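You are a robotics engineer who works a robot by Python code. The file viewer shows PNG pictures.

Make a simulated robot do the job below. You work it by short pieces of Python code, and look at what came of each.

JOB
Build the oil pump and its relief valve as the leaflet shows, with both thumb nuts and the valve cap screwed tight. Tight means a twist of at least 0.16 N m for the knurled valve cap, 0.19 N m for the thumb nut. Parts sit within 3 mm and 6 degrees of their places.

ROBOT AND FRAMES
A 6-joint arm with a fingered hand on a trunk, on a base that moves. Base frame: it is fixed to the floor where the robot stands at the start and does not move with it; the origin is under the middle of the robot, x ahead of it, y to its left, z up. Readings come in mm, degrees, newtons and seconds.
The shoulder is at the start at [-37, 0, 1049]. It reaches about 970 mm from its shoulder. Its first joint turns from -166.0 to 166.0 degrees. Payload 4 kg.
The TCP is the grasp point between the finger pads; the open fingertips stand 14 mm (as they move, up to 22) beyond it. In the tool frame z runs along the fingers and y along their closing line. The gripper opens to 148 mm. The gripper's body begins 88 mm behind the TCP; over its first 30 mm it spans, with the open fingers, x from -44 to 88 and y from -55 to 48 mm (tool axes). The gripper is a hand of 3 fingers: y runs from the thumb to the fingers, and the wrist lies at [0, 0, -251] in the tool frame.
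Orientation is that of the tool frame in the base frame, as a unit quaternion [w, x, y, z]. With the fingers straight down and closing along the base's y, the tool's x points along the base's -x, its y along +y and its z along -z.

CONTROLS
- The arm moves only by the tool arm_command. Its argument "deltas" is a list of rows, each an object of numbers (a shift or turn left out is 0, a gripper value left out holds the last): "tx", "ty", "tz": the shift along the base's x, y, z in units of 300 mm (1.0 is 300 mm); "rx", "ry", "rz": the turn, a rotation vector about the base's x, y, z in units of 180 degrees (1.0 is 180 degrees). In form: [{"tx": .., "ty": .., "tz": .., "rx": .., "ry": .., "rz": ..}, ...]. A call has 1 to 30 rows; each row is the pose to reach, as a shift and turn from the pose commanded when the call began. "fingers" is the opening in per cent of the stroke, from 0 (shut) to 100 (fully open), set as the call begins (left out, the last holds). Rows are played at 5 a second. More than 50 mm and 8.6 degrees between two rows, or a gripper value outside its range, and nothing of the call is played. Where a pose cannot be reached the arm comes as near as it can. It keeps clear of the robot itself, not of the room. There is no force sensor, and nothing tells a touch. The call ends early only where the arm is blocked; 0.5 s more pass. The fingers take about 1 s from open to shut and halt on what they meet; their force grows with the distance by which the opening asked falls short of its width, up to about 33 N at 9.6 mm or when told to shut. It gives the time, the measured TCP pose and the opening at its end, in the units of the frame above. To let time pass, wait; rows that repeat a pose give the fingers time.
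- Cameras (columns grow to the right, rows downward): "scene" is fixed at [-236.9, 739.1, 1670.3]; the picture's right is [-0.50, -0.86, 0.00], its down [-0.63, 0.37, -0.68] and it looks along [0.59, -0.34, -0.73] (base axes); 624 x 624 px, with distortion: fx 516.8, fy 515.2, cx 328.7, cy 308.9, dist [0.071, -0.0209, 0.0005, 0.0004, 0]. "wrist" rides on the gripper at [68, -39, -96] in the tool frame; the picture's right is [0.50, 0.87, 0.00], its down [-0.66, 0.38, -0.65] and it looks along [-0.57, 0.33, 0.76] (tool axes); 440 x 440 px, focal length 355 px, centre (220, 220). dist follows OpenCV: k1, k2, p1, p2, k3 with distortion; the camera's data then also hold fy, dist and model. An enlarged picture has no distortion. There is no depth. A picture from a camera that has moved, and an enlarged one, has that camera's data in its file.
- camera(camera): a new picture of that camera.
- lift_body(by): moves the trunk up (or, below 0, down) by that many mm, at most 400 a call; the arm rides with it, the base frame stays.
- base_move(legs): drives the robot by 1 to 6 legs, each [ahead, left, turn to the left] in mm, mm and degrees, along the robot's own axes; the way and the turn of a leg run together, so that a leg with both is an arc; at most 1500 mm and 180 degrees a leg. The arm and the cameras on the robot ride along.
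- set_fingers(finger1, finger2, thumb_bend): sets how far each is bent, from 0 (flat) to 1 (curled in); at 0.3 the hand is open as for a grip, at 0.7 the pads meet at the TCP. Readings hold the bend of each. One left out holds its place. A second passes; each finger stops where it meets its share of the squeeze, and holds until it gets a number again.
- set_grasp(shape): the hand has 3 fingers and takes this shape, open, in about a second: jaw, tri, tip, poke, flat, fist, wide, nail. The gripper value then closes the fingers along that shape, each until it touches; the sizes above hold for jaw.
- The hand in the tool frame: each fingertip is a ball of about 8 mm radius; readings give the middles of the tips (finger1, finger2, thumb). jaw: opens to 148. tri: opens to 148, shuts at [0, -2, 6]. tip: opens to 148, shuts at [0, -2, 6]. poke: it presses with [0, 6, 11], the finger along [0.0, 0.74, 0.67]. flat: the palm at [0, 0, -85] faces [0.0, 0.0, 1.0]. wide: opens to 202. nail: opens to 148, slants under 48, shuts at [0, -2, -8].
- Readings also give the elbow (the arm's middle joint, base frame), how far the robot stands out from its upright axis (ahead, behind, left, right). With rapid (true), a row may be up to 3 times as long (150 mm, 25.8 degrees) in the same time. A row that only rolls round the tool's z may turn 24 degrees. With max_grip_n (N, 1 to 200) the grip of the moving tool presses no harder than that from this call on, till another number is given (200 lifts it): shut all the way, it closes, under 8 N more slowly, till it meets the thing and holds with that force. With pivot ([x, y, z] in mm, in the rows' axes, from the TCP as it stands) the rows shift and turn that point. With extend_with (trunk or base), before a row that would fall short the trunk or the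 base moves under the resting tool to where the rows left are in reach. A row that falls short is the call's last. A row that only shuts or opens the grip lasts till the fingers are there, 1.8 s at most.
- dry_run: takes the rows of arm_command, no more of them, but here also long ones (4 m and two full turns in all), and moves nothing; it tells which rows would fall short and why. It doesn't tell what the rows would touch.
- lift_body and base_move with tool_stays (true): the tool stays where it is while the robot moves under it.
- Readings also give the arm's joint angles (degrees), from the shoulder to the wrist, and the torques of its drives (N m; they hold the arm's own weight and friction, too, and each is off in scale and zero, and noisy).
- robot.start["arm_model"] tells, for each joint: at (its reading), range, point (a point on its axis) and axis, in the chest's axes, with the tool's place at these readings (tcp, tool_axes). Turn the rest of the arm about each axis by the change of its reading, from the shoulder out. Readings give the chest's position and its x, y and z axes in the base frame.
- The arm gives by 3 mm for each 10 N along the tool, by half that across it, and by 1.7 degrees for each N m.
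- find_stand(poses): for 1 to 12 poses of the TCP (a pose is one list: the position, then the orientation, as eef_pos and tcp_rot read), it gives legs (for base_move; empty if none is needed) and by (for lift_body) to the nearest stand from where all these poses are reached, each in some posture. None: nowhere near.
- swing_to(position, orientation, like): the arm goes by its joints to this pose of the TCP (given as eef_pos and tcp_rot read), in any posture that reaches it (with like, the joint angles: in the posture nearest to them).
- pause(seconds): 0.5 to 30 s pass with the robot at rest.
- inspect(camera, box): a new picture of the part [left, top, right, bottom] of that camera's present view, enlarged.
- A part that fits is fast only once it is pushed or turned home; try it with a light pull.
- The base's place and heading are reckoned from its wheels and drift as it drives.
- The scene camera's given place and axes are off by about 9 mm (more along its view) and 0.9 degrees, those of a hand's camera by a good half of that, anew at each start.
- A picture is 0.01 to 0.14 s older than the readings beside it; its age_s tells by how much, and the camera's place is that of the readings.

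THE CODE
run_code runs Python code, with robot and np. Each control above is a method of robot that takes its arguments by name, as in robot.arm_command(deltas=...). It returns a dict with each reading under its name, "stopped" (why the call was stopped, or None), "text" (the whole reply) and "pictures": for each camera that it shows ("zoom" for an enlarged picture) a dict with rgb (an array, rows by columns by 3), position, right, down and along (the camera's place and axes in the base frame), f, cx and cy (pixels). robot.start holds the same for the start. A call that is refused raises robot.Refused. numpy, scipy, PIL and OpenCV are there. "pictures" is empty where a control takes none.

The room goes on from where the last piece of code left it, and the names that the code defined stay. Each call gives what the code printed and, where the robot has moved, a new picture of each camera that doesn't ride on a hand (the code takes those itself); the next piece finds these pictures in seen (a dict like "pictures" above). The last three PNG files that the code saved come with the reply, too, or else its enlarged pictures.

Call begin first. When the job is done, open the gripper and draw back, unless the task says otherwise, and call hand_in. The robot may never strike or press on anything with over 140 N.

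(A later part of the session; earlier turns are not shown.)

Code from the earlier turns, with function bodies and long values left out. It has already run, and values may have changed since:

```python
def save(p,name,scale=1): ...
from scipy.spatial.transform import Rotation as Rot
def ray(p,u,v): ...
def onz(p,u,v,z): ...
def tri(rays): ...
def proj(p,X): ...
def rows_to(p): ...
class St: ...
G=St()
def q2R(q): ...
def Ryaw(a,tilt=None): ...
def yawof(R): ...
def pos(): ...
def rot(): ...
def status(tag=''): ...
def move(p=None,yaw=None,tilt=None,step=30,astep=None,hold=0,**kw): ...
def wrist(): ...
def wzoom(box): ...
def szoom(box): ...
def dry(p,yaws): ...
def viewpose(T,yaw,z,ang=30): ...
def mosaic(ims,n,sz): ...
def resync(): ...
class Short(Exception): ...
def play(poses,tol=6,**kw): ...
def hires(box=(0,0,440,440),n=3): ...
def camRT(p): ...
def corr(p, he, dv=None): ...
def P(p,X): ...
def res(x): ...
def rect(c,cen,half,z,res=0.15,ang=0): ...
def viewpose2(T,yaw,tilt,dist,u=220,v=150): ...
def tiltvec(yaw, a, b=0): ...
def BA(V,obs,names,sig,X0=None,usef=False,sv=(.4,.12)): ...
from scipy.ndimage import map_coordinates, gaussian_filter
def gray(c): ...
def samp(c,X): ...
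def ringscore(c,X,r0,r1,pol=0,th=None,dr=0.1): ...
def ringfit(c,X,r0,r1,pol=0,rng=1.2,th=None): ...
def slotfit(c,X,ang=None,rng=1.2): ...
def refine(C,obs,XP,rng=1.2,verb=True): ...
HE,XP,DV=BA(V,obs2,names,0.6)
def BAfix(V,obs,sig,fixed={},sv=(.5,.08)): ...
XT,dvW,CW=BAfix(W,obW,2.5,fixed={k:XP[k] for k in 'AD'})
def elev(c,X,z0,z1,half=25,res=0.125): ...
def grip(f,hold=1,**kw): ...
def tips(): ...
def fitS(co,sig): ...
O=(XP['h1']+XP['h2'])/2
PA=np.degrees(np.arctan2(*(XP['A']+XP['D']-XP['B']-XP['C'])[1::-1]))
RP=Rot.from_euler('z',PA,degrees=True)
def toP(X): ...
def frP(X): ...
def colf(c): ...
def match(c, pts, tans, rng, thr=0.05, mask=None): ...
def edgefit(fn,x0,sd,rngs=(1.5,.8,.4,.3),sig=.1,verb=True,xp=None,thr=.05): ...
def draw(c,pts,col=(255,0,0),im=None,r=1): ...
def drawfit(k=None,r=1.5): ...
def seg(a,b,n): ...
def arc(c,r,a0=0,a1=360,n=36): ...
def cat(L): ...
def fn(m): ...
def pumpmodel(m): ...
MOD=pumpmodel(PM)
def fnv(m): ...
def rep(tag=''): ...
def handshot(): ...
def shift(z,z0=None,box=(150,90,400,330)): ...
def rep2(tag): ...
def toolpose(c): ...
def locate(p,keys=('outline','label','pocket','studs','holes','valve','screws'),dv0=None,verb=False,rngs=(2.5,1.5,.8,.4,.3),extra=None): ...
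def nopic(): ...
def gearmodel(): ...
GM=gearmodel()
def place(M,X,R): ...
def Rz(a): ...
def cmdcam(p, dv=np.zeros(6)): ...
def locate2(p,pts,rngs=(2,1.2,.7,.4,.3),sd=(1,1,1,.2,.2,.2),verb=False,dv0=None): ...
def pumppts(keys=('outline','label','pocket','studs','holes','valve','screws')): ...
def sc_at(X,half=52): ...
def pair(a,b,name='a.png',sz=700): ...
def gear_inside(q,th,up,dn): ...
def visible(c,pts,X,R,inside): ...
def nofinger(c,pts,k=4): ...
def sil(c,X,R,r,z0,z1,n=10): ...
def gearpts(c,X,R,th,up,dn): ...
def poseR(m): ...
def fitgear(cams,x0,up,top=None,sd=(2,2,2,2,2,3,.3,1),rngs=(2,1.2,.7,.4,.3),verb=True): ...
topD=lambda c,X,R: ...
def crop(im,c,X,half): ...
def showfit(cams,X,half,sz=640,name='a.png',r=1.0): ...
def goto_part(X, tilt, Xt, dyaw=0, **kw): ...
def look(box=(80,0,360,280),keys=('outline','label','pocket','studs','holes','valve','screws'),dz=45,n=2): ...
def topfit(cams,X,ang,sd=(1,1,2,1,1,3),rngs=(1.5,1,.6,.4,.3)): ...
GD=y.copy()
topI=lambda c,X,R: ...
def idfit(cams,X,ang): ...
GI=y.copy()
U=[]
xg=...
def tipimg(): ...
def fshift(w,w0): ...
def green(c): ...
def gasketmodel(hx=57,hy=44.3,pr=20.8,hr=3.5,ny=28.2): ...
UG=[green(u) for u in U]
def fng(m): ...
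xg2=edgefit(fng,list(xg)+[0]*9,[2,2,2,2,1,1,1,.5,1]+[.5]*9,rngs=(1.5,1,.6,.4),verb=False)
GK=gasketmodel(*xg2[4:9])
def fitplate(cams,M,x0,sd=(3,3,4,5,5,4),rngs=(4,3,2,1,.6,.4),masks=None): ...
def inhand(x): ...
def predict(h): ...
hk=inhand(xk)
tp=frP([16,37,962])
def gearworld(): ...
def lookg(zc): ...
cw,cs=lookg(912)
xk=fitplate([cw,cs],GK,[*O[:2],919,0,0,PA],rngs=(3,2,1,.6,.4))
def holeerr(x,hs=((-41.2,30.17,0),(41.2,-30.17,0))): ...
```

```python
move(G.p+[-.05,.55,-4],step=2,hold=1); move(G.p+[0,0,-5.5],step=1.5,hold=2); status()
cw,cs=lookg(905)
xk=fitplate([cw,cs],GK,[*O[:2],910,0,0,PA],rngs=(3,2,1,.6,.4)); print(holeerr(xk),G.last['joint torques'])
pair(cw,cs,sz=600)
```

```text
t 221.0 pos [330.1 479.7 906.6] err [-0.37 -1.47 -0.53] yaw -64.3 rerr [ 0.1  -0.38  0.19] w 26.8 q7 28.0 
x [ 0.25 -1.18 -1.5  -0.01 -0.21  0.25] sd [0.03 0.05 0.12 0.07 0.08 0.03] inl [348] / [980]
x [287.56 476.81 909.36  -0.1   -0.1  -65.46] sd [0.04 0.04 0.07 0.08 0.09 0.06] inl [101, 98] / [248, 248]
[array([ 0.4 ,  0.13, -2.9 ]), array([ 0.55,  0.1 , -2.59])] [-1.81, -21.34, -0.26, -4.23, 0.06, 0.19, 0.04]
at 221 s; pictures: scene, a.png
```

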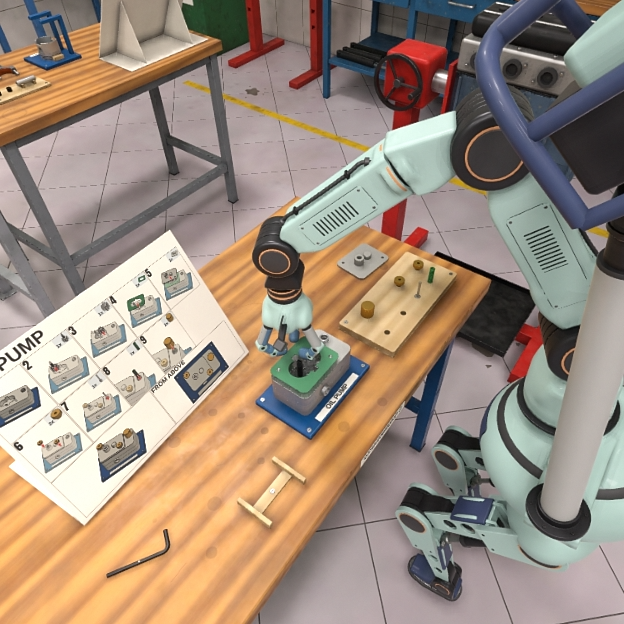

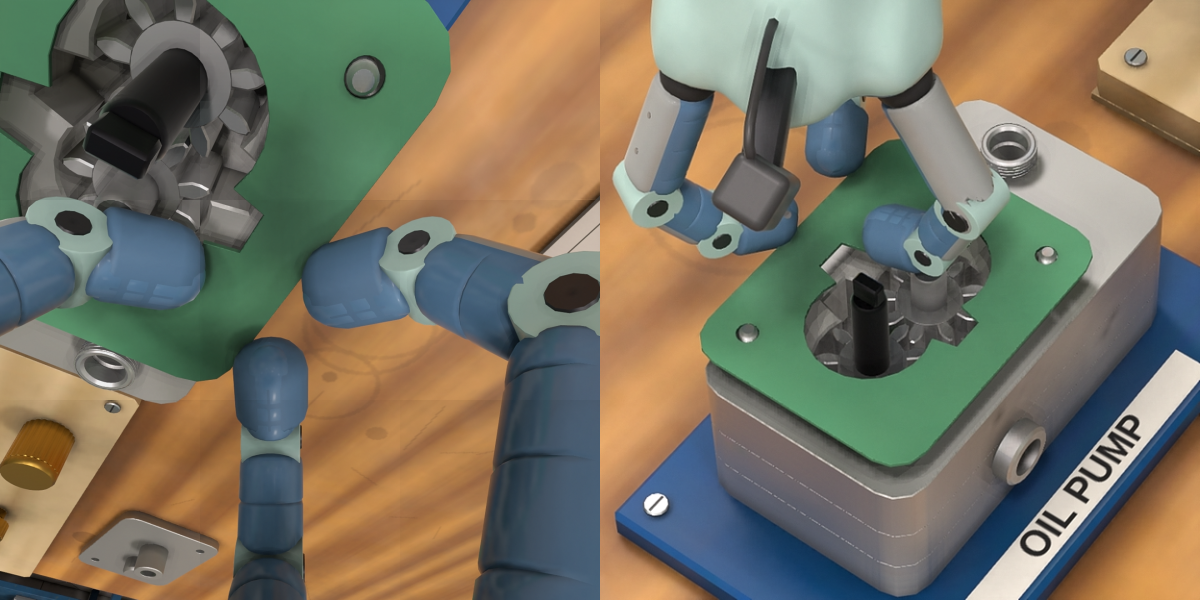

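```python
def tq(n=1):
    v=[G.last['joint torques']]
    for k in range(n-1): G.last=robot.pause(seconds=0.5); v.append(G.last['joint torques'])
    return np.mean(v,0)
t0=tq(3); print(t0)
for k,d in enumerate([(-.4,-.1,-2),(0,0,-1.2),(0,0,-1.2)]):
    move(G.p+d,step=1.2,hold=2); t=tq(3); print(G.p,t-t0,tips()[:,2])
    if t[1]-t0[1]>.9: break
cw,cs=lookg(902)
xk=fitplate([cw,cs],GK,[*O[:2],905.5,0,0,PA],rngs=(3,2,1,.6,.4)); print(holeerr(xk))
pair(cw,cs,sz=480)
```

```text
[ -1.79 -21.06  -0.07  -4.27   0.03   0.2    0.04]
[330.07 481.07 905.13] [-0.05  0.14 -0.23 -0.04 -0.01 -0.01  0.02] [-9.  -8.6 -7.9]
[330.07 481.07 903.93] [ 0.09  0.26 -0.16  0.01 -0.02  0.01  0.  ] [-9.  -8.6 -7.9]
[330.07 481.07 902.73] [-0.2   0.31 -0.18  0.17  0.02 -0.03 -0.01] [-9.  -8.6 -7.9]
x [ 0.29 -0.74 -0.74 -0.03 -0.19  0.25] sd [0.03 0.05 0.12 0.07 0.08 0.03] inl [336] / [980]
x [287.18 477.18 905.71  -0.08  -0.16 -65.49] sd [0.04 0.04 0.08 0.09 0.09 0.06] inl [91, 87] / [248, 248]
[array([ 0.04,  0.5 , -6.51]), array([ 0.14,  0.47, -6.27])]
at 228 s; pictures: scene, a.png
```

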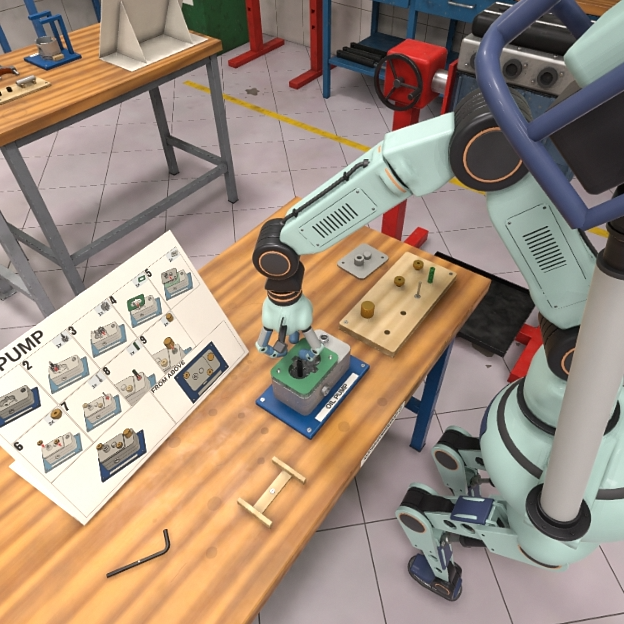

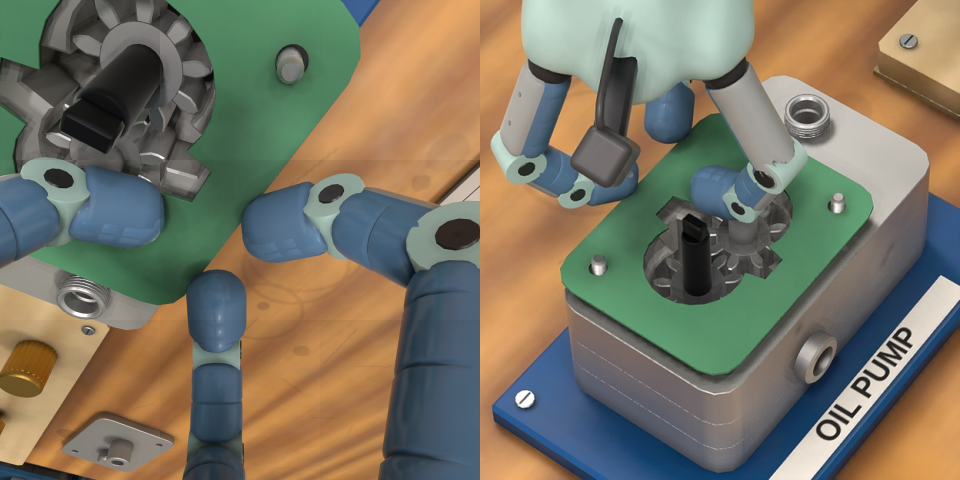

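```python
move(G.p+[0,-.4,.8],hold=1); grip(30,hold=4); status(); print(tips(),tq()-t0)
cw,cs=lookg(898)
xk=fitplate([cw,cs],GK,[*O[:2],892.3,0,0,PA],rngs=(3,2,1,.6,.4)); print(holeerr(xk))
pair(cw,cs,sz=480)
```

```text
t 229.8 pos [329.2 479.8 901.9] err [-0.87 -0.87 -1.63] yaw -64.3 rerr [ 0.1  -0.38  0.19] w 43.2 q7 28.1 
[[ 25.7  16.4  -8.8]
 [-26.5  15.1  -8.6]
 [  0.2 -30.3  -8.7]] [-0.14  0.35 -0.13  0.05 -0.01 -0.02  0.01]
x [ 0.27 -0.35 -1.56 -0.08 -0.14  0.24] sd [0.03 0.04 0.08 0.05 0.08 0.03] inl [385] / [980]
x [286.91 476.08 892.29  -0.2    0.13 -65.11] sd [0.04 0.04 0.07 0.08 0.07 0.05] inl [101, 99] / [248, 248]
[array([ -0.56,  -0.53, -20.09]), array([  0.21,  -0.69, -19.54])]
at 230 s; pictures: scene, a.png
```

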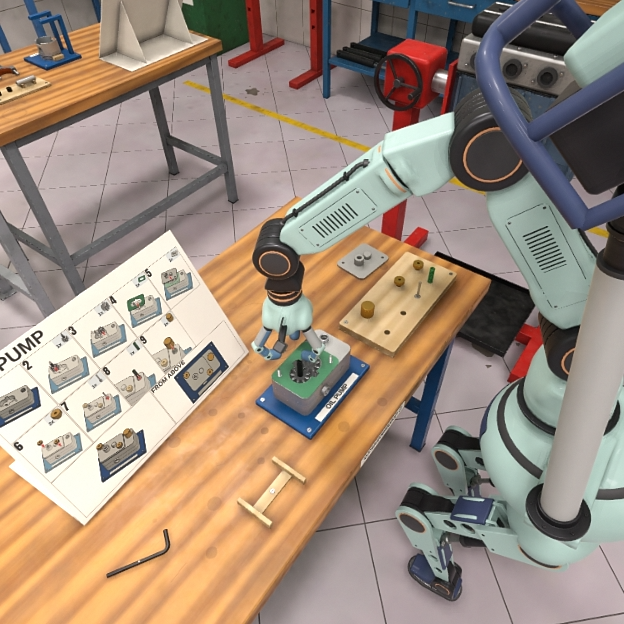

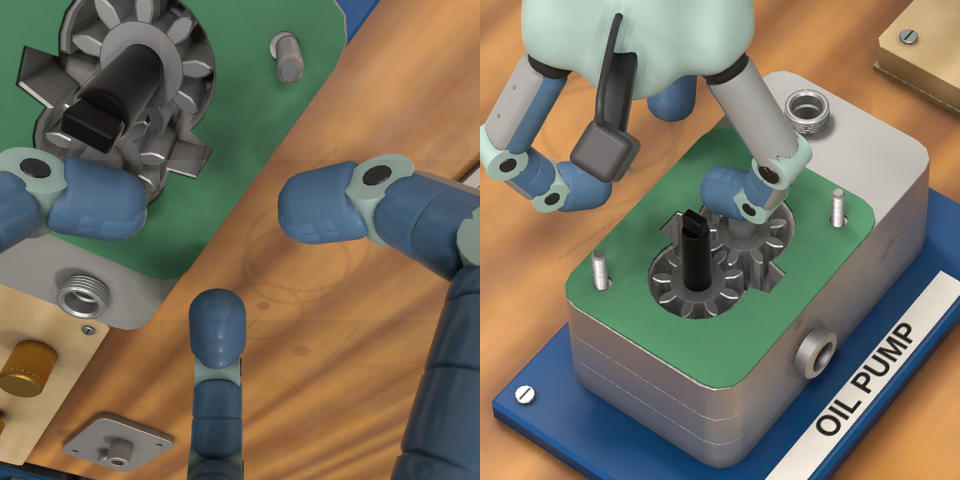

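```python
move(G.p+[0,0,70],step=12); G.last=robot.set_grasp(shape='tri')
Cc=(XT['ch1']+XT['ch2'])/2; CA=np.degrees(np.arctan2(*(XT['ch1']-XT['ch2'])[1::-1]))+np.degrees(np.arctan2(30.17,41.2)); print(Cc,CA)
move([450,330,1000],tilt=[0,0,0],yaw=-40)
U=[]
for yaw in (-60,10,78):
    p=viewpose(Cc,yaw,925,28); move(p,yaw=yaw,hold=1); status(); U.append(cmdcam(hires((0,0,440,440),3))); colf(U[-1])
def covermodel(hx=55.7,hy=43.6,hr=3.6,bz=19,br=6.45,bo=11.3,iz=10,ir=8.5,parts=False):
    L=[seg([-hx+13,hy,0],[hx-13,hy,0],30),seg([-hx+13,-hy,0],[hx-13,-hy,0],30),seg([hx,-hy+13,0],[hx,hy-13,0],22),seg([-hx,-hy+13,0],[-hx,hy-13,0],22),
      arc([-41.2,30.17,0],hr,n=30),arc([41.2,-30.17,0],hr,n=30),arc([-16,0,bz],br,n=36),arc([-16,0,bz],bo,n=36),arc([16,0,iz],ir,n=36)]
    return cat(L)
ims=[rect(u,Cc,65,829,.25,CA) for u in U]+[elev(U[1],Cc+Rz(CA).apply([16,0,0]),810,862,half=26,res=.1)]
save(mosaic(ims,4,420),'a.png')
```

```text
[555.35 169.5  828.99] -72.15027502697043
 t 236.3 pos [533.4 181.  923.3] err [-1.09 -0.55 -1.7 ] yaw -60.0 rerr [ 0.26 -0.02 -0.  ] w 147.9 q7 -25.6 
 t 238.6 pos [537.4 153.1 924.5] err [ 0.5  -0.91 -0.5 ] yaw 10.0 rerr [ 0.11  0.01 -0.02] w 147.9 q7 -99.1 
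 t 241.2 pos [563.7 146.  925.4] err [ 0.9  -0.59  0.4 ] yaw 78.0 rerr [ 0.14 -0.18 -0.02] w 147.9 q7 -167.8
at 241 s; pictures: scene, a.png
```

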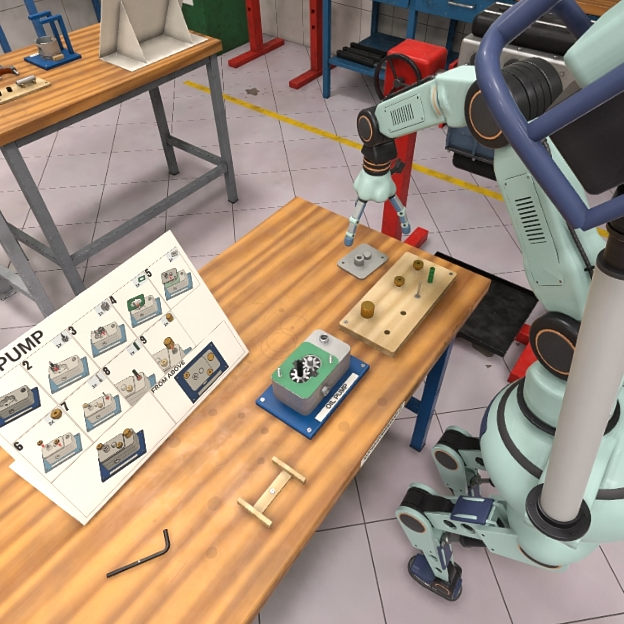

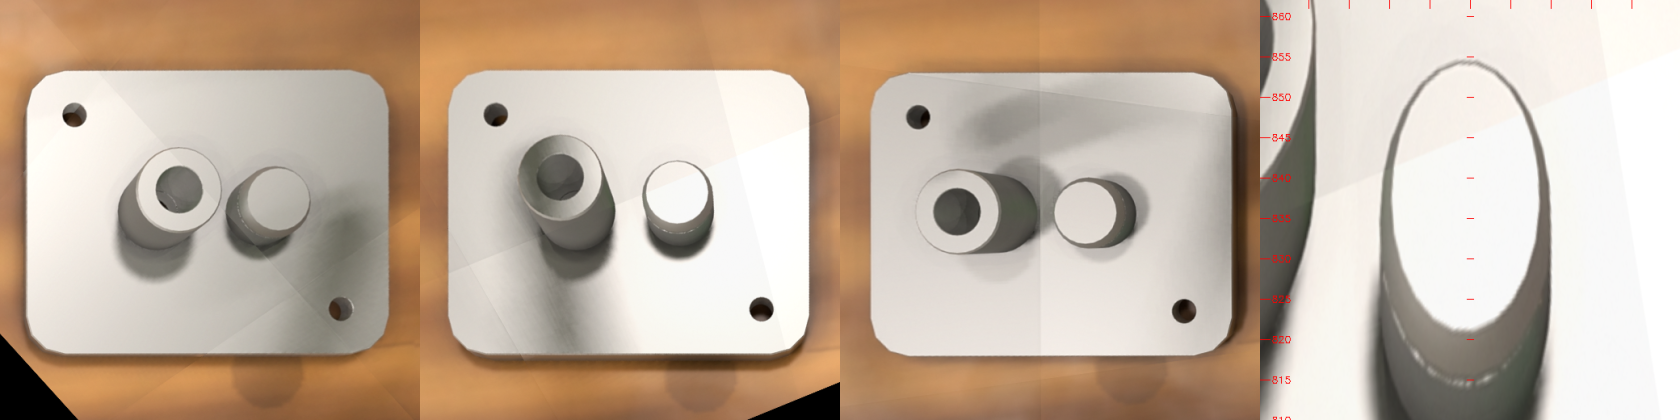

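```python
def fnc(m):
    M=covermodel(*m[4:12]); return [(cmdcam(c,np.r_[m[12+3*i:15+3*i],0,0,0]),*place(M,m[:3],Rz(m[3]))) for i,c in enumerate(U)]
xc=edgefit(fnc,[*Cc,CA,55.9,43.8,3.6,19,6.45,11.3,9.5,9]+[0]*9,[.2,.2,.2,1,1,1,.5,1,.5,.5,2,1]+[.8]*9,rngs=(1.5,1,.6,.4,.3),verb=False); print(xc,[int((abs(e)<.15).sum()) for e in G.fit[2]])
CM=covermodel(*xc[4:12]); cb=xc[:3]+Rz(xc[3]).apply([-16,0,0])
move([cb[0],cb[1],900],yaw=74,fingers=32.,hold=2)
c=locate2(hires((40,0,400,360),2),place(CM,xc[:3],Rz(xc[3])),verb=True)
move([cb[0]-c['dv'][0],cb[1]-c['dv'][1],845.3-c['dv'][2]],step=12,hold=2); status()
c=locate2(hires((40,0,400,360),2),place(CM,xc[:3],Rz(xc[3])),verb=True); print(c['T']-cb,tips())
pair(c,sc_at(G.p),sz=480)
```

```text
[555.23 169.51 828.94 -72.08  55.98  43.91   3.66  18.92   6.54  11.5   10.96   9.03   0.52  -0.4    0.25   0.44  -0.3    0.28   1.07   0.51   0.36] [260, 249, 269]
x [ 0.07  0.08 -0.06  0.03 -0.01 -0.04] sd [0.09 0.08 0.1  0.07 0.07 0.05] inl [207] / [272]
 t 244.4 pos [549.1 184.3 846. ] err [-1.13 -0.35  0.64] yaw 73.9 rerr [ 0.07 -0.09 -0.1 ] w 49.3 q7 -159.4 
x [-0.12  0.36 -0.    0.03  0.02 -0.05] sd [0.03 0.05 0.07 0.06 0.07 0.04] inl [191] / [272]
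[-0.19  0.28 16.42] [[ 27.   16.5   5.3]
 [-27.1  16.2   5.9]
 [  0.2 -31.6   6. ]]
at 244 s; pictures: scene, a.png
```

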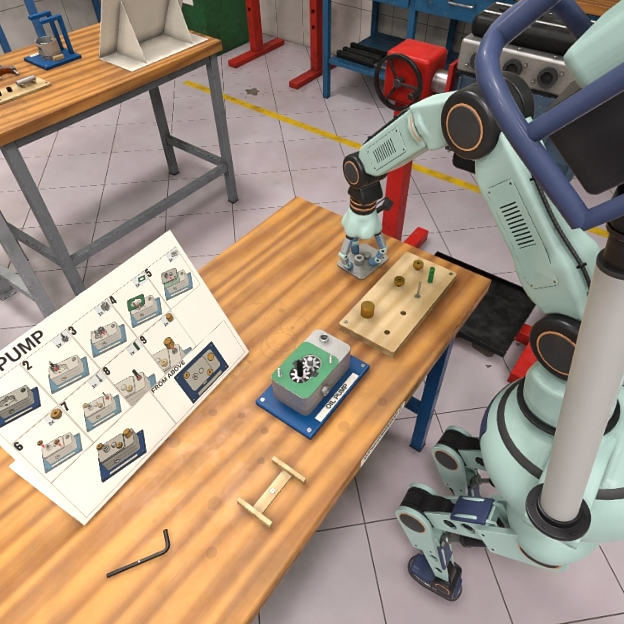

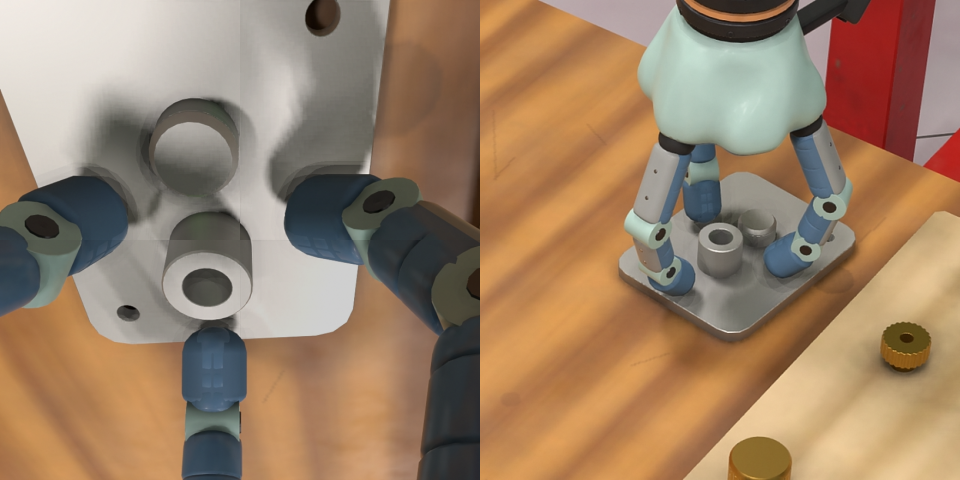

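```python
grip(0,hold=4,max_grip_n=30); status(); print(tips())
t0=tq(2)
move(G.p+[0,0,18],step=3,hold=3); status(); print(tips(),tq(2)-t0)
cw=cmdcam(hires((40,0,400,360),2),c['dv']); colf(cw); cs=sc_at(xc[:3]+[0,0,18])
def fitcover(cams,x0,**kw):
    ms=[nofinger(c,place(CM,np.array(x0[:3]),poseR(x0))[0]) for c in cams]
    return fitplate(cams,CM,x0,masks=ms,**kw)
xv=fitcover([cw,cs],[xc[0],xc[1],xc[2]+17,0,0,xc[3]])
showfit([cw,cs],xv[:3],70,sz=480)
```

```text
t 246.6 pos [549.2 184.1 845.6] err [-1.03 -0.55  0.24] yaw 73.9 rerr [ 0.16 -0.02 -0.1 ] w 19.8 q7 -159.4 
[[ 14.1   8.1   4.2]
 [-13.9   8.5   5.9]
 [  0.5 -16.1   5.1]]
 t 249.0 pos [549.9 182.5 862.8] err [-0.33 -2.15 -0.56] yaw 73.9 rerr [ 0.16 -0.02 -0.1 ] w 20.1 q7 -159.4 
[[ 14.6   9.1   5.3]
 [-13.9   8.5   5.9]
 [  0.5 -16.1   5.1]] [-0.21 -0.24 -0.05 -0.28 -0.04 -0.06  0.06]
x [556.07 170.01 847.74   0.24   0.05 -66.16] sd [0.03 0.03 0.03 0.05 0.08 0.06] inl [137, 60] / [272, 272]
at 250 s; pictures: scene, a.png
```

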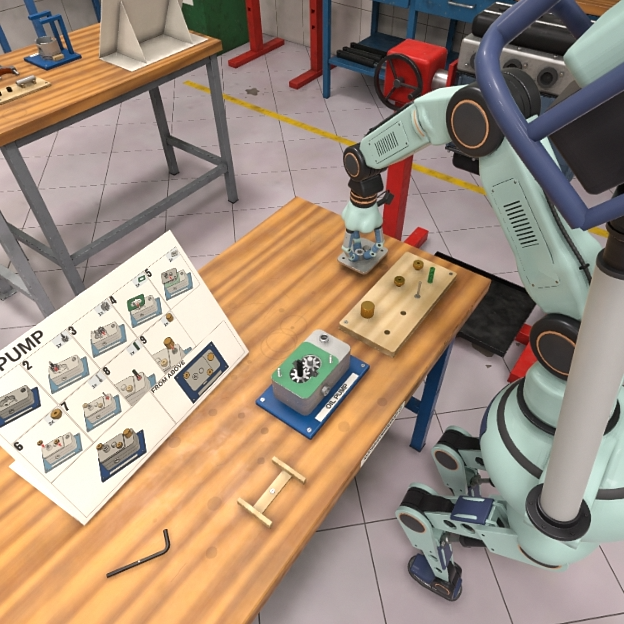

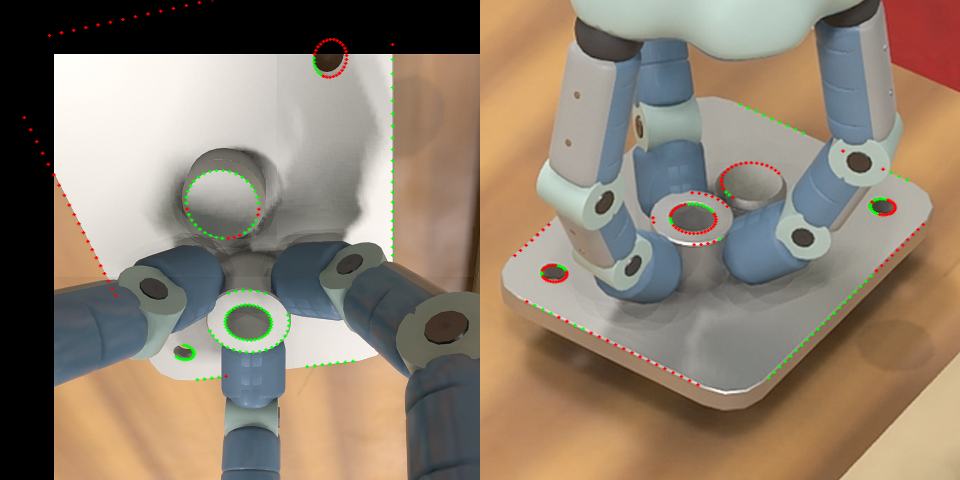

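```python
hc=inhand(xv)
move(G.p+[0,0,125],step=15)
xp_=predict(hc); goto_part(xp_[:3],xp_[3:5],[*O[:2],xp_[2]],dyaw=PA-xp_[5],step=18); move(G.p+[0,0,948-xp_[2]],step=8,hold=2); status()
GKw=place(GK,np.array([286.91,476.08,892.29]),Rz(-65.11))
def lookc(zc,extra=True):
    p=hires((0,0,440,440),3)
    cw=locate2(p,pumppts(('outline','label','studs','valve','screws')),verb=True); return cw,sc_at([*O[:2],zc])
cw,cs=lookc(925)
xv=fitcover([cw,cs],predict(hc)); print(predict(hc),holeerr(xv))
showfit([cw,cs],xv[:3]-[0,0,15],80,sz=600)
```

```text
t 258.9 pos [279.7 491.1 963.3] err [-1.38 -0.23 -0.25] yaw 74.3 rerr [ 0.33  0.12 -0.3 ] w 20.5 q7 -102.4 
x [-0.46 -0.39 -0.51  0.08 -0.21 -0.07] sd [0.32 0.54 0.78 0.17 0.12 0.11] inl [30] / [534]
x [286.55 476.61 947.09   0.13  -0.78 -65.21] sd [0.03 0.04 0.05 0.07 0.07 0.05] inl [161, 52] / [272, 272]
[287.09 476.69 948.     0.     0.   -65.54] [array([-0.83, -0.02, 35.15]), array([-0.24, -0.15, 34.83])]
at 259 s; pictures: scene, a.png
```

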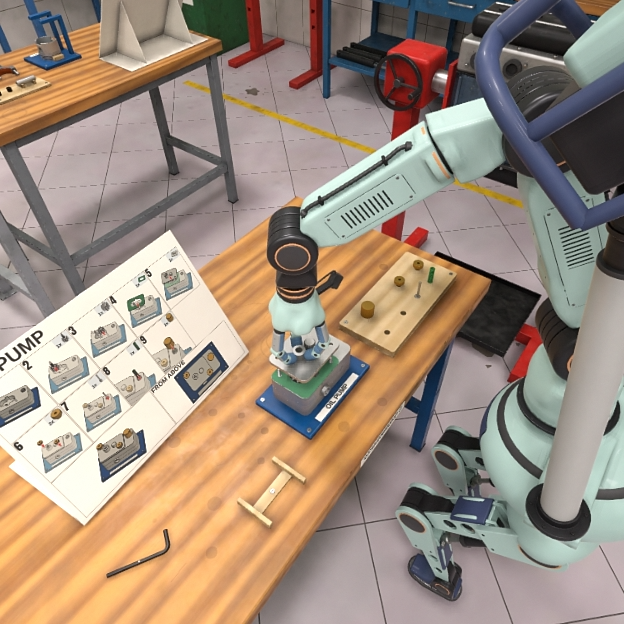

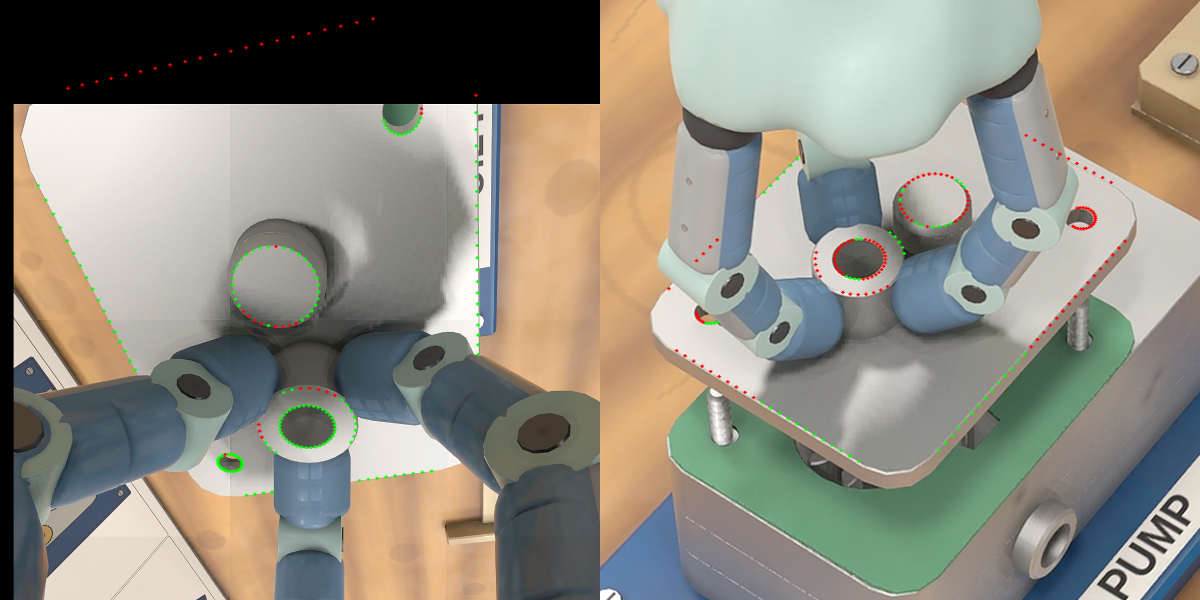

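```python
def cover_inside(q):
    z=q[...,2]; return ((abs(q[...,0])<56.5)&(abs(q[...,1])<44.5)&(z<-.2)&(z>-7.6))|((np.hypot(q[...,0]+16,q[...,1])<11.3)&(z<18.7)&(z>-1)&(np.hypot(q[...,0]+16,q[...,1])>6.8))|((np.hypot(q[...,0]-16,q[...,1])<8.8)&(z<10.7)&(z>-1))
def visible(c,pts,X,R,inside,far=60):
    d=c['position']-pts; d/=np.linalg.norm(d,axis=1,keepdims=True)
    s=np.arange(.8,far,.5); q=pts[:,None]+s[None,:,None]*d[:,None]
    q=R.inv().apply((q-X).reshape(-1,3)).reshape(q.shape); return ~inside(q).any(1)
def housing_inside(q): return (q[...,0]>-56)&(q[...,0]<98)&(abs(q[...,1])<43.8)&(q[...,2]<890.5)
plate=cat([seg([-80,s,833.3],[115,s,833.3],40) for s in ()]+[MOD['label'],MOD['screws'],MOD['outline'],MOD['valve'],MOD['studs']])
def joint(pw,cs,M,x0,inside,sdx=(3,3,3,3,3,3),rngs=(2,1.2,.7,.4,.3),dv0=np.zeros(6),world=None,fmask=True):
    Wp=(frP(plate[0]),RP.apply(plate[1])) if world is None else world
    x=np.r_[x0,dv0]; colf(pw)
    for rg in (rngs[:2],rngs[2:]):
        cw=cmdcam(pw,x[6:]); X,R=x[:3],poseR(x); Mf=M if callable(M) else (lambda c,X,R:M)
        ms=[]
        for c in (cw,cs):
            p=place(Mf(c,X,R),X,R)[0]; ms.append(visible(c,p,X,R,inside)&(nofinger(c,p,2) if fmask else True))
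        mw=visible(cw,Wp[0],X,R,inside,170)&visible(cw,Wp[0],O,RP,housing_inside,110)
        def fn(m):
            c=cmdcam(pw,m[6:]); X,R=m[:3],poseR(m)
            return [(c,*place(Mf(c,X,R),X,R),ms[0]),(cs,*place(Mf(cs,X,R),X,R),ms[1]),(c,*Wp,mw)]
        x=edgefit(fn,x,list(sdx)+[.7,.7,.7,.2,.2,.2],rngs=rg,xp=np.r_[x0,np.zeros(6)],verb=False)
    print('part',x[:6],'dv',x[6:],'inl',[int(((abs(e)<.15)&m[2]).sum()) for e,m in zip(G.fit[2],G.fit[1])],[int(m[2].sum()) for m in G.fit[1]])
    return x[:6],cmdcam(pw,x[6:])
xv,cw=joint(cw,cs,CM,xv,cover_inside); print(holeerr(xv))
showfit([cw,cs],xv[:3]-[0,0,15],80,sz=600)
```

```text
part [286.83 477.1  946.9    0.44  -0.41 -65.17] dv [-0.08  0.22 -0.74  0.3   0.18 -0.04] inl [155, 104, 17] [165, 168, 18]
[array([-0.59,  0.48, 35.16]), array([ 0.06,  0.34, 34.42])]
at 259 s; pictures: a.png
```

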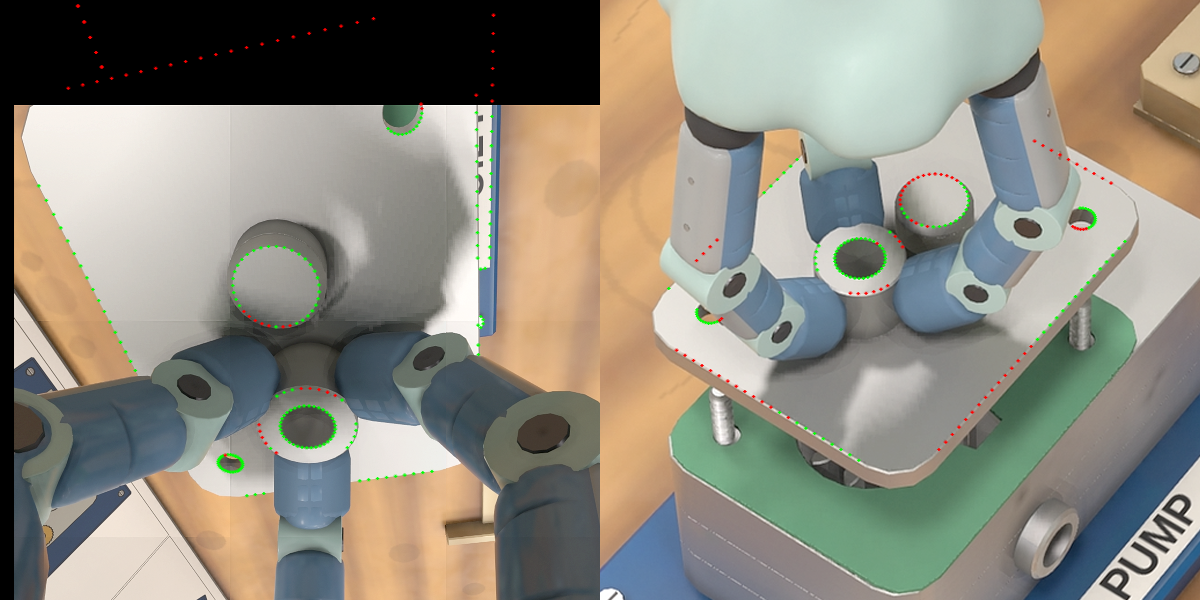

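```python
def measc(zc):
    xp_=predict(hc); xv,cw=joint(hires((0,0,440,440),3),cs_:=sc_at([*O[:2],zc]),CM,xp_,cover_inside); print('  pred',xp_,'holes',holeerr(xv)); return xv,cw,cs_
hc=inhand(xv)
goto_part(xv[:3],xv[3:5],[O[0]-.05,O[1]-.1,943.5],dyaw=PA-xv[5],step=2); t0=tq(3)
xv,cw,cs=measc(920)
for z in (938,931,924):
    e=O[:2]-xv[:2]; e=np.clip(e,-.5,.5)*.7
    move(G.p+[e[0],e[1],z-xv[2]],step=1.5,hold=2); print(z,tq(2)-t0)
    xv,cw,cs=measc(915)
    if abs(xv[2]-z)>1.2: break
showfit([cw,cs],xv[:3]-[0,0,8],75,sz=520)
```

```text
part [286.93 476.97 943.17   0.31  -0.08 -65.16] dv [-0.41  0.55 -1.05  0.35  0.12  0.27] inl [172, 116, 18] [183, 180, 18]
  pred [287.04 476.59 943.5   -0.    -0.   -65.55] holes [array([-0.49,  0.35, 31.26]), array([ 0.18,  0.21, 30.86])]
938 [-0.18  0.05  0.04 -0.16 -0.   -0.02  0.03]
part [287.9  476.79 938.26   0.45   0.23 -64.87] dv [ 0.34  0.59 -0.67  0.33  0.12  0.24] inl [171, 114, 21] [183, 183, 22]
  pred [287.15 476.4  938.33  -0.    -0.   -65.55] holes [array([ 0.23,  0.22, 26.43]), array([ 1.4 , -0.02, 25.89])]
931 [-0.19 -0.27  0.07 -0.01  0.   -0.04 -0.  ]
part [287.56 476.72 930.67   0.43   0.18 -65.03] dv [ 0.45  0.57 -1.02  0.31  0.08  0.21] inl [174, 115, 25] [185, 181, 28]
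  pred [286.8  476.32 931.07  -0.    -0.   -65.55] holes [array([ 0.03,  0.12, 18.82]), array([ 0.93, -0.07, 18.3 ])]
924 [ 0.08 -0.2  -0.1  -0.04 -0.    0.01  0.04]
part [287.15 476.49 924.43   0.3    0.1  -65.15] dv [ 0.37  0.37 -0.63  0.21  0.01  0.17] inl [178, 108, 24] [186, 180, 36]
  pred [286.47 476.31 924.41  -0.    -0.   -65.55] holes [array([-0.28, -0.13, 12.49]), array([ 0.4 , -0.27, 12.17])]
at 268 s; pictures: scene, a.png
```

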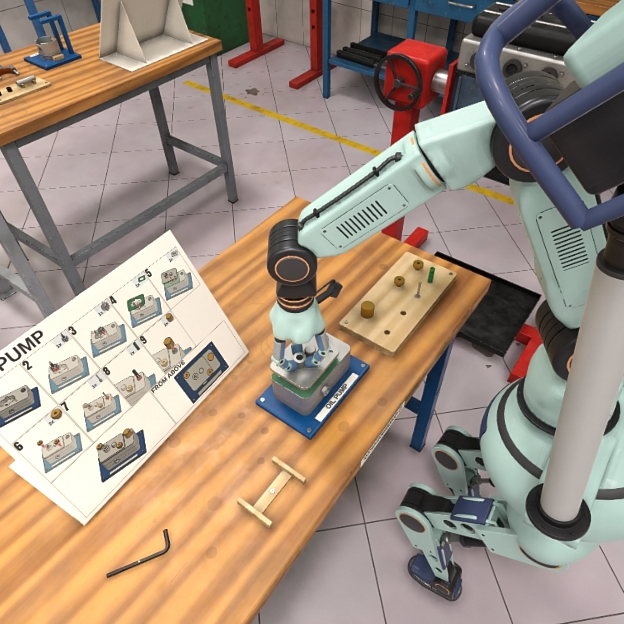

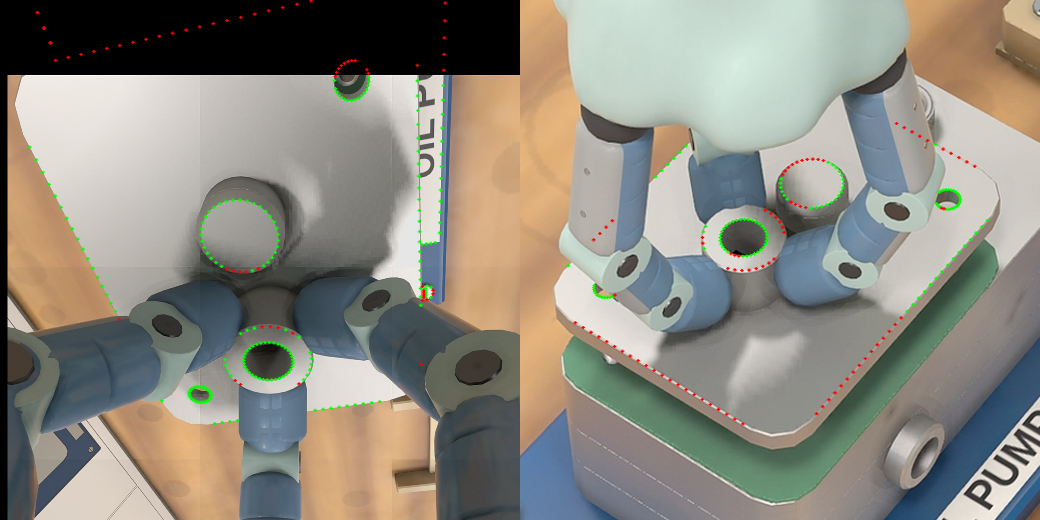

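```python
dy=-.35
for z in (916.5,909,903,899.9):
    e=O[:2]-xv[:2]; e=np.clip(e,-.4,.4)*.6
    move(G.p+[e[0],e[1],z-xv[2]],yaw=G.yaw+dy,step=1.5,hold=2); dy=0; t=tq(2)-t0; print(z,t)
    xv,cw,cs=measc(905)
    if abs(xv[2]-z)>1.0 or t[1]>2.5: break
showfit([cw,cs],xv[:3],75,sz=520)
```

```text
916.5 [-0.53 -0.32  0.05  0.07  0.1   0.06  0.  ]
part [286.53 476.85 915.94   0.24   0.25 -65.38] dv [-0.15  0.65 -1.15  0.11  0.24  0.24] inl [178, 107, 20] [190, 181, 31]
  pred [286.35 476.39 916.47  -0.    -0.   -65.9 ] holes [array([-0.7 ,  0.19,  3.92]), array([-0.41,  0.12,  3.75])]
909 [-0.32 -0.3  -0.07  0.11  0.07  0.12 -0.02]
part [286.64 476.65 910.06   0.13  -0.13 -64.98] dv [-0.48  0.57 -0.24  0.01  0.07  0.21] inl [165, 92, 59] [181, 178, 63]
  pred [286.59 476.3  909.54  -0.    -0.   -65.9 ] holes [array([-0.94,  0.07, -1.99]), array([ 0.05, -0.14, -2.1 ])]
at 273 s; pictures: scene, a.png
```

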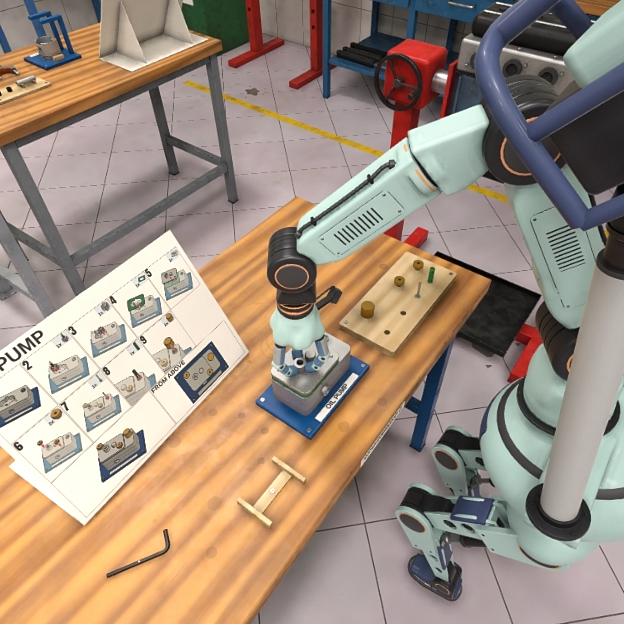

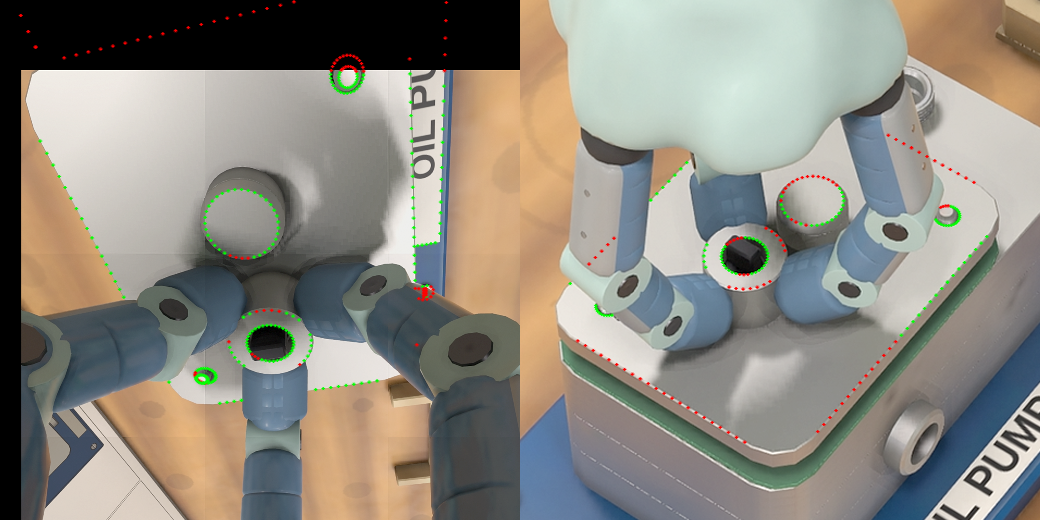

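```python
for z,e in ((904,[.3,0]),(899.8,[0,0])):
    move(G.p+[e[0],e[1],z-xv[2]],step=1.5,hold=2); t=tq(2)-t0; print(z,t)
    xv,cw,cs=measc(905)
    if t[1]>2.5: break
move(G.p+[0,0,-1.5],step=1,hold=2); print(tq(2)-t0); xv,cw,cs=measc(905)
showfit([cw,cs],xv[:3],75,sz=480)
```

```text
904 [-0.05 -0.26 -0.1   0.62  0.03  0.43  0.01]
part [286.72 476.61 903.69   0.73   0.01 -64.75] dv [-0.73  0.42 -0.41  0.05  0.07  0.17] inl [145, 92, 65] [167, 173, 68]
  pred [286.89 476.3  903.48  -0.    -0.   -65.9 ] holes [array([-1.06,  0.06, -7.86]), array([ 0.32, -0.22, -8.97])]
SHORT/STOPPED 12.044935276063184 0.13050042271357473 stopped in row 5: the arm was blocked; the commanded pose is now the measured one time: 277.1
eef_pos: [286.7, 492.3, 926.9]
tcp_rot: [-0.006, -0.602, 0.799, -0.002]
grip_width: 2.5
shape: tri
bend: [0.82, 0.89, 0.7]
fingertips: [[-13.0, -2.8, -11.9], [18.3, -15.1, -21.5], [-0.6, -1.0, -2.4]]
joint angles: [-32.7, 14.5, 0.0, 108.1, -7.4, 49.6, -102.0]
joint torques: [-8.67, -14.82, -0.07, -0.52, 1.91, 2.43, 0.19]
elbow: [149.0, 246.0, 1373.9]
joints allow a turn about the tool'
Traceback (most recent call last):
  File "code62", line 3, in <module>
    move(G.p+[e[0],e[1],z-xv[2]],step=1.5,hold=2); t=tq(2)-t0; print(z,t)
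    ~~~~^^^^^^^^^^^^^^^^^^^^^^^^^^^^^^^^^^^^^^^^^
  File "code8", line 43, in move
    r=play(ps,**kw); G.yaw=yaw; G.tilt=t1
  File "code14", line 18, in play
    print('SHORT/STOPPED',e,ea,r['stopped'],r['text'][:400]); resync(); raise Short()
                                                                        ^^^^^^^^^^^^^
Short
at 277 s; pictures: scene, 1324_zoom.png, 1325_zoom.png, 1326_zoom.png
```

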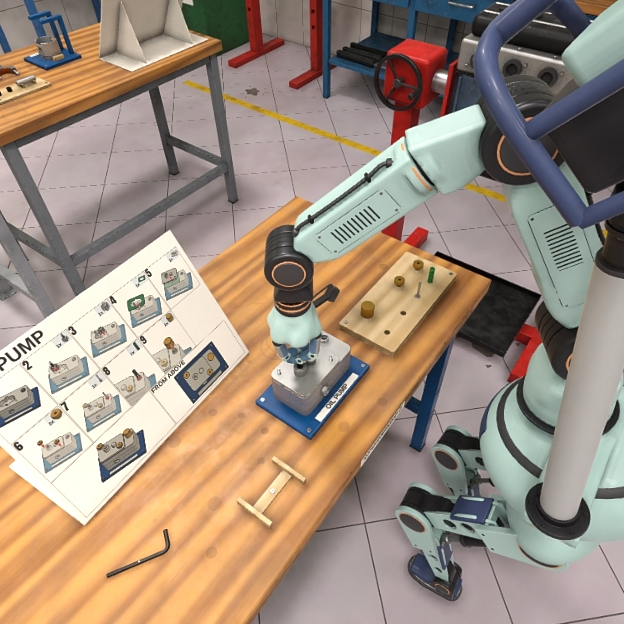

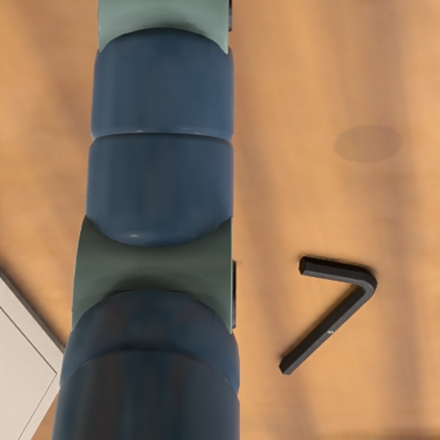

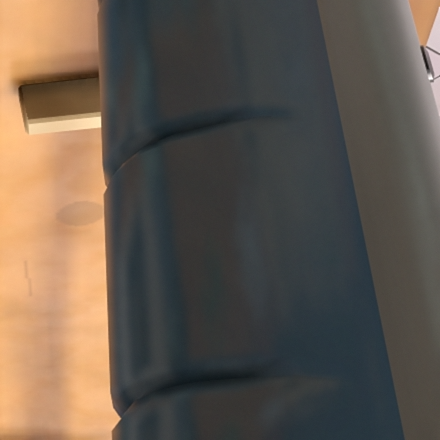

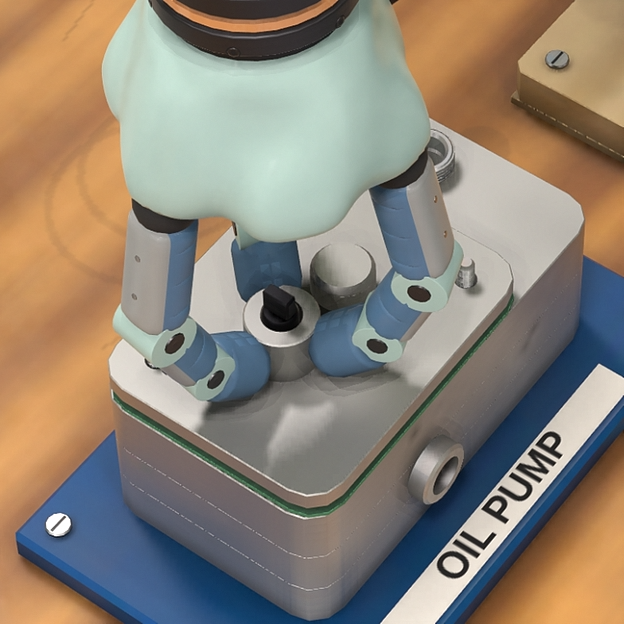

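```python
print(G.last['text'])
w=hires((0,0,440,440),2); pair(w,sc_at([*O[:2],915]),sz=760)
```

```text
time: 277.1
eef_pos: [286.7, 492.3, 926.9]
tcp_rot: [-0.006, -0.602, 0.799, -0.002]
grip_width: 2.5
shape: tri
bend: [0.82, 0.89, 0.7]
fingertips: [[-13.0, -2.8, -11.9], [18.3, -15.1, -21.5], [-0.6, -1.0, -2.4]]
joint angles: [-32.7, 14.5, 0.0, 108.1, -7.4, 49.6, -102.0]
joint torques: [-8.67, -14.82, -0.07, -0.52, 1.91, 2.43, 0.19]
elbow: [149.0, 246.0, 1373.9]
joints allow a turn about the tool's z of: [270.0, -70.0]
trunk travel left (down, up): [-200.0, 117.0]
robot x, y, heading: [59.0, 121.2, 24.8]
stands out: [425.0, 308.0, 333.0, 260.0]
chest position: [-3.7, 97.0, 1053.7]
chest axes: [[0.8936, 0.4112, -0.1798], [-0.4179, 0.9085, 0.0008], [0.1637, 0.0744, 0.9837]]
stopped in row 5: the arm was blocked; the commanded pose is now the measured one
at 277 s; pictures: a.png
```

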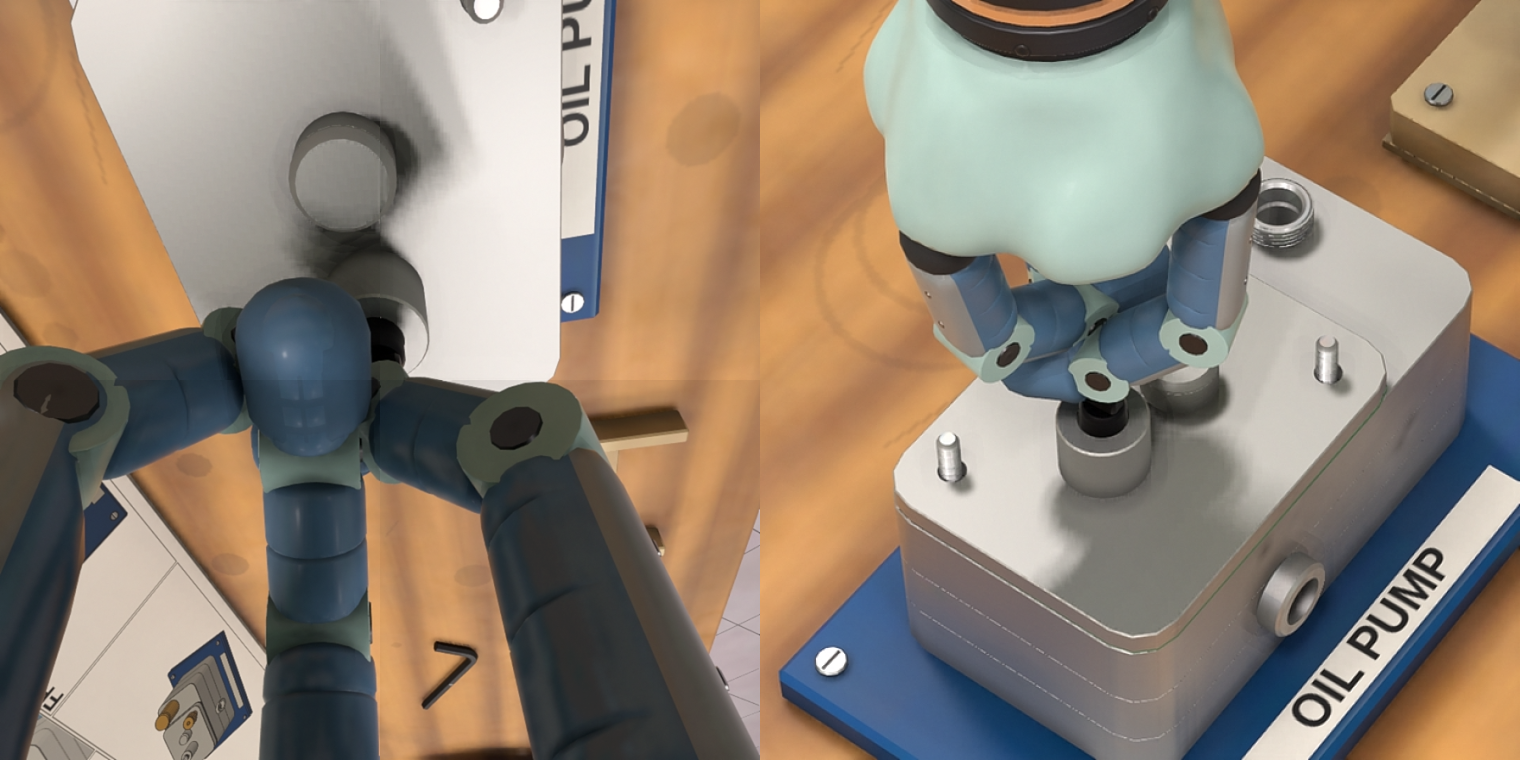

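```python
move(G.p+[0,0,3],hold=1,max_grip_n=3,tol=12); status(); print(tips(),G.last['joint torques'])
move(G.p+[0,0,30],step=6,hold=1,tol=12); status(); print(tips(),G.last['joint torques'])
G.last=robot.set_grasp(shape='tri'); move([*O[:2],975],yaw=74,tilt=[0,0,0],hold=2); status(); print(tips())
xv,cw=joint(hires((0,0,440,440),3),cs:=sc_at([*O[:2],900]),CM,np.r_[O[:2],899.8,0,0,PA],cover_inside); print(holeerr(xv))
showfit([cw,cs],xv[:3],75,sz=520)
```

```text
t 278.0 pos [282.6 493.  933.6] err [-4.1  0.7  3.7] yaw 73.9 rerr [ 0.44  0.18 -0.09] w 0.0 q7 -102.2 
[[-4.1  4.7  0. ]
 [ 7.8 -6.9 -5.5]
 [-0.2 -7.5  4.6]] [-1.52, -8.89, -0.03, 0.46, 0.1, 2.27, 0.05]
 t 279.4 pos [280.9 490.  956. ] err [-5.8 -2.3 -3.9] yaw 73.9 rerr [ 0.14  0.39 -0.09] w 0.0 q7 -102.5 
[[-1.3  6.2  4.9]
 [ 8.9 -4.  -1.9]
 [-0.3 -5.6  6.7]] [-1.95, -17.0, 0.06, -4.66, 0.02, 0.12, 0.0]
SHORT/STOPPED 7.138168318462134 0.37594337352451357 None time: 281.2
eef_pos: [281.5, 476.1, 970.6]
tcp_rot: [-0.001, -0.601, 0.799, 0.003]
grip_width: 146.7
shape: tri
bend: [0.3, 0.3, 0.31]
fingertips: [[70.8, 40.9, 6.0], [-70.8, 40.8, 5.7], [-0.4, -81.7, 5.9]]
joint angles: [-32.2, 8.4, 0.0, 108.9, -6.2, 54.2, -103.8]
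joint torques: [-1.81, -16.62, -0.11, -4.69, -0.07, 0.25, 0.09]
elbow: [130.1, 214.4, 1394.1]
joints allow a turn about the tool's z o
Traceback (most recent call last):
  File "code64", line 4, in <module>
    G.last=robot.set_grasp(shape='tri'); move([*O[:2],975],yaw=74,tilt=[0,0,0],hold=2); status(); print(tips())
                                         ~~~~^^^^^^^^^^^^^^^^^^^^^^^^^^^^^^^^^^^^^^^^^
  File "code8", line 43, in move
    r=play(ps,**kw); G.yaw=yaw; G.tilt=t1
  File "code14", line 18, in play
    print('SHORT/STOPPED',e,ea,r['stopped'],r['text'][:400]); resync(); raise Short()
                                                                        ^^^^^^^^^^^^^
Short
at 281 s; pictures: scene
```

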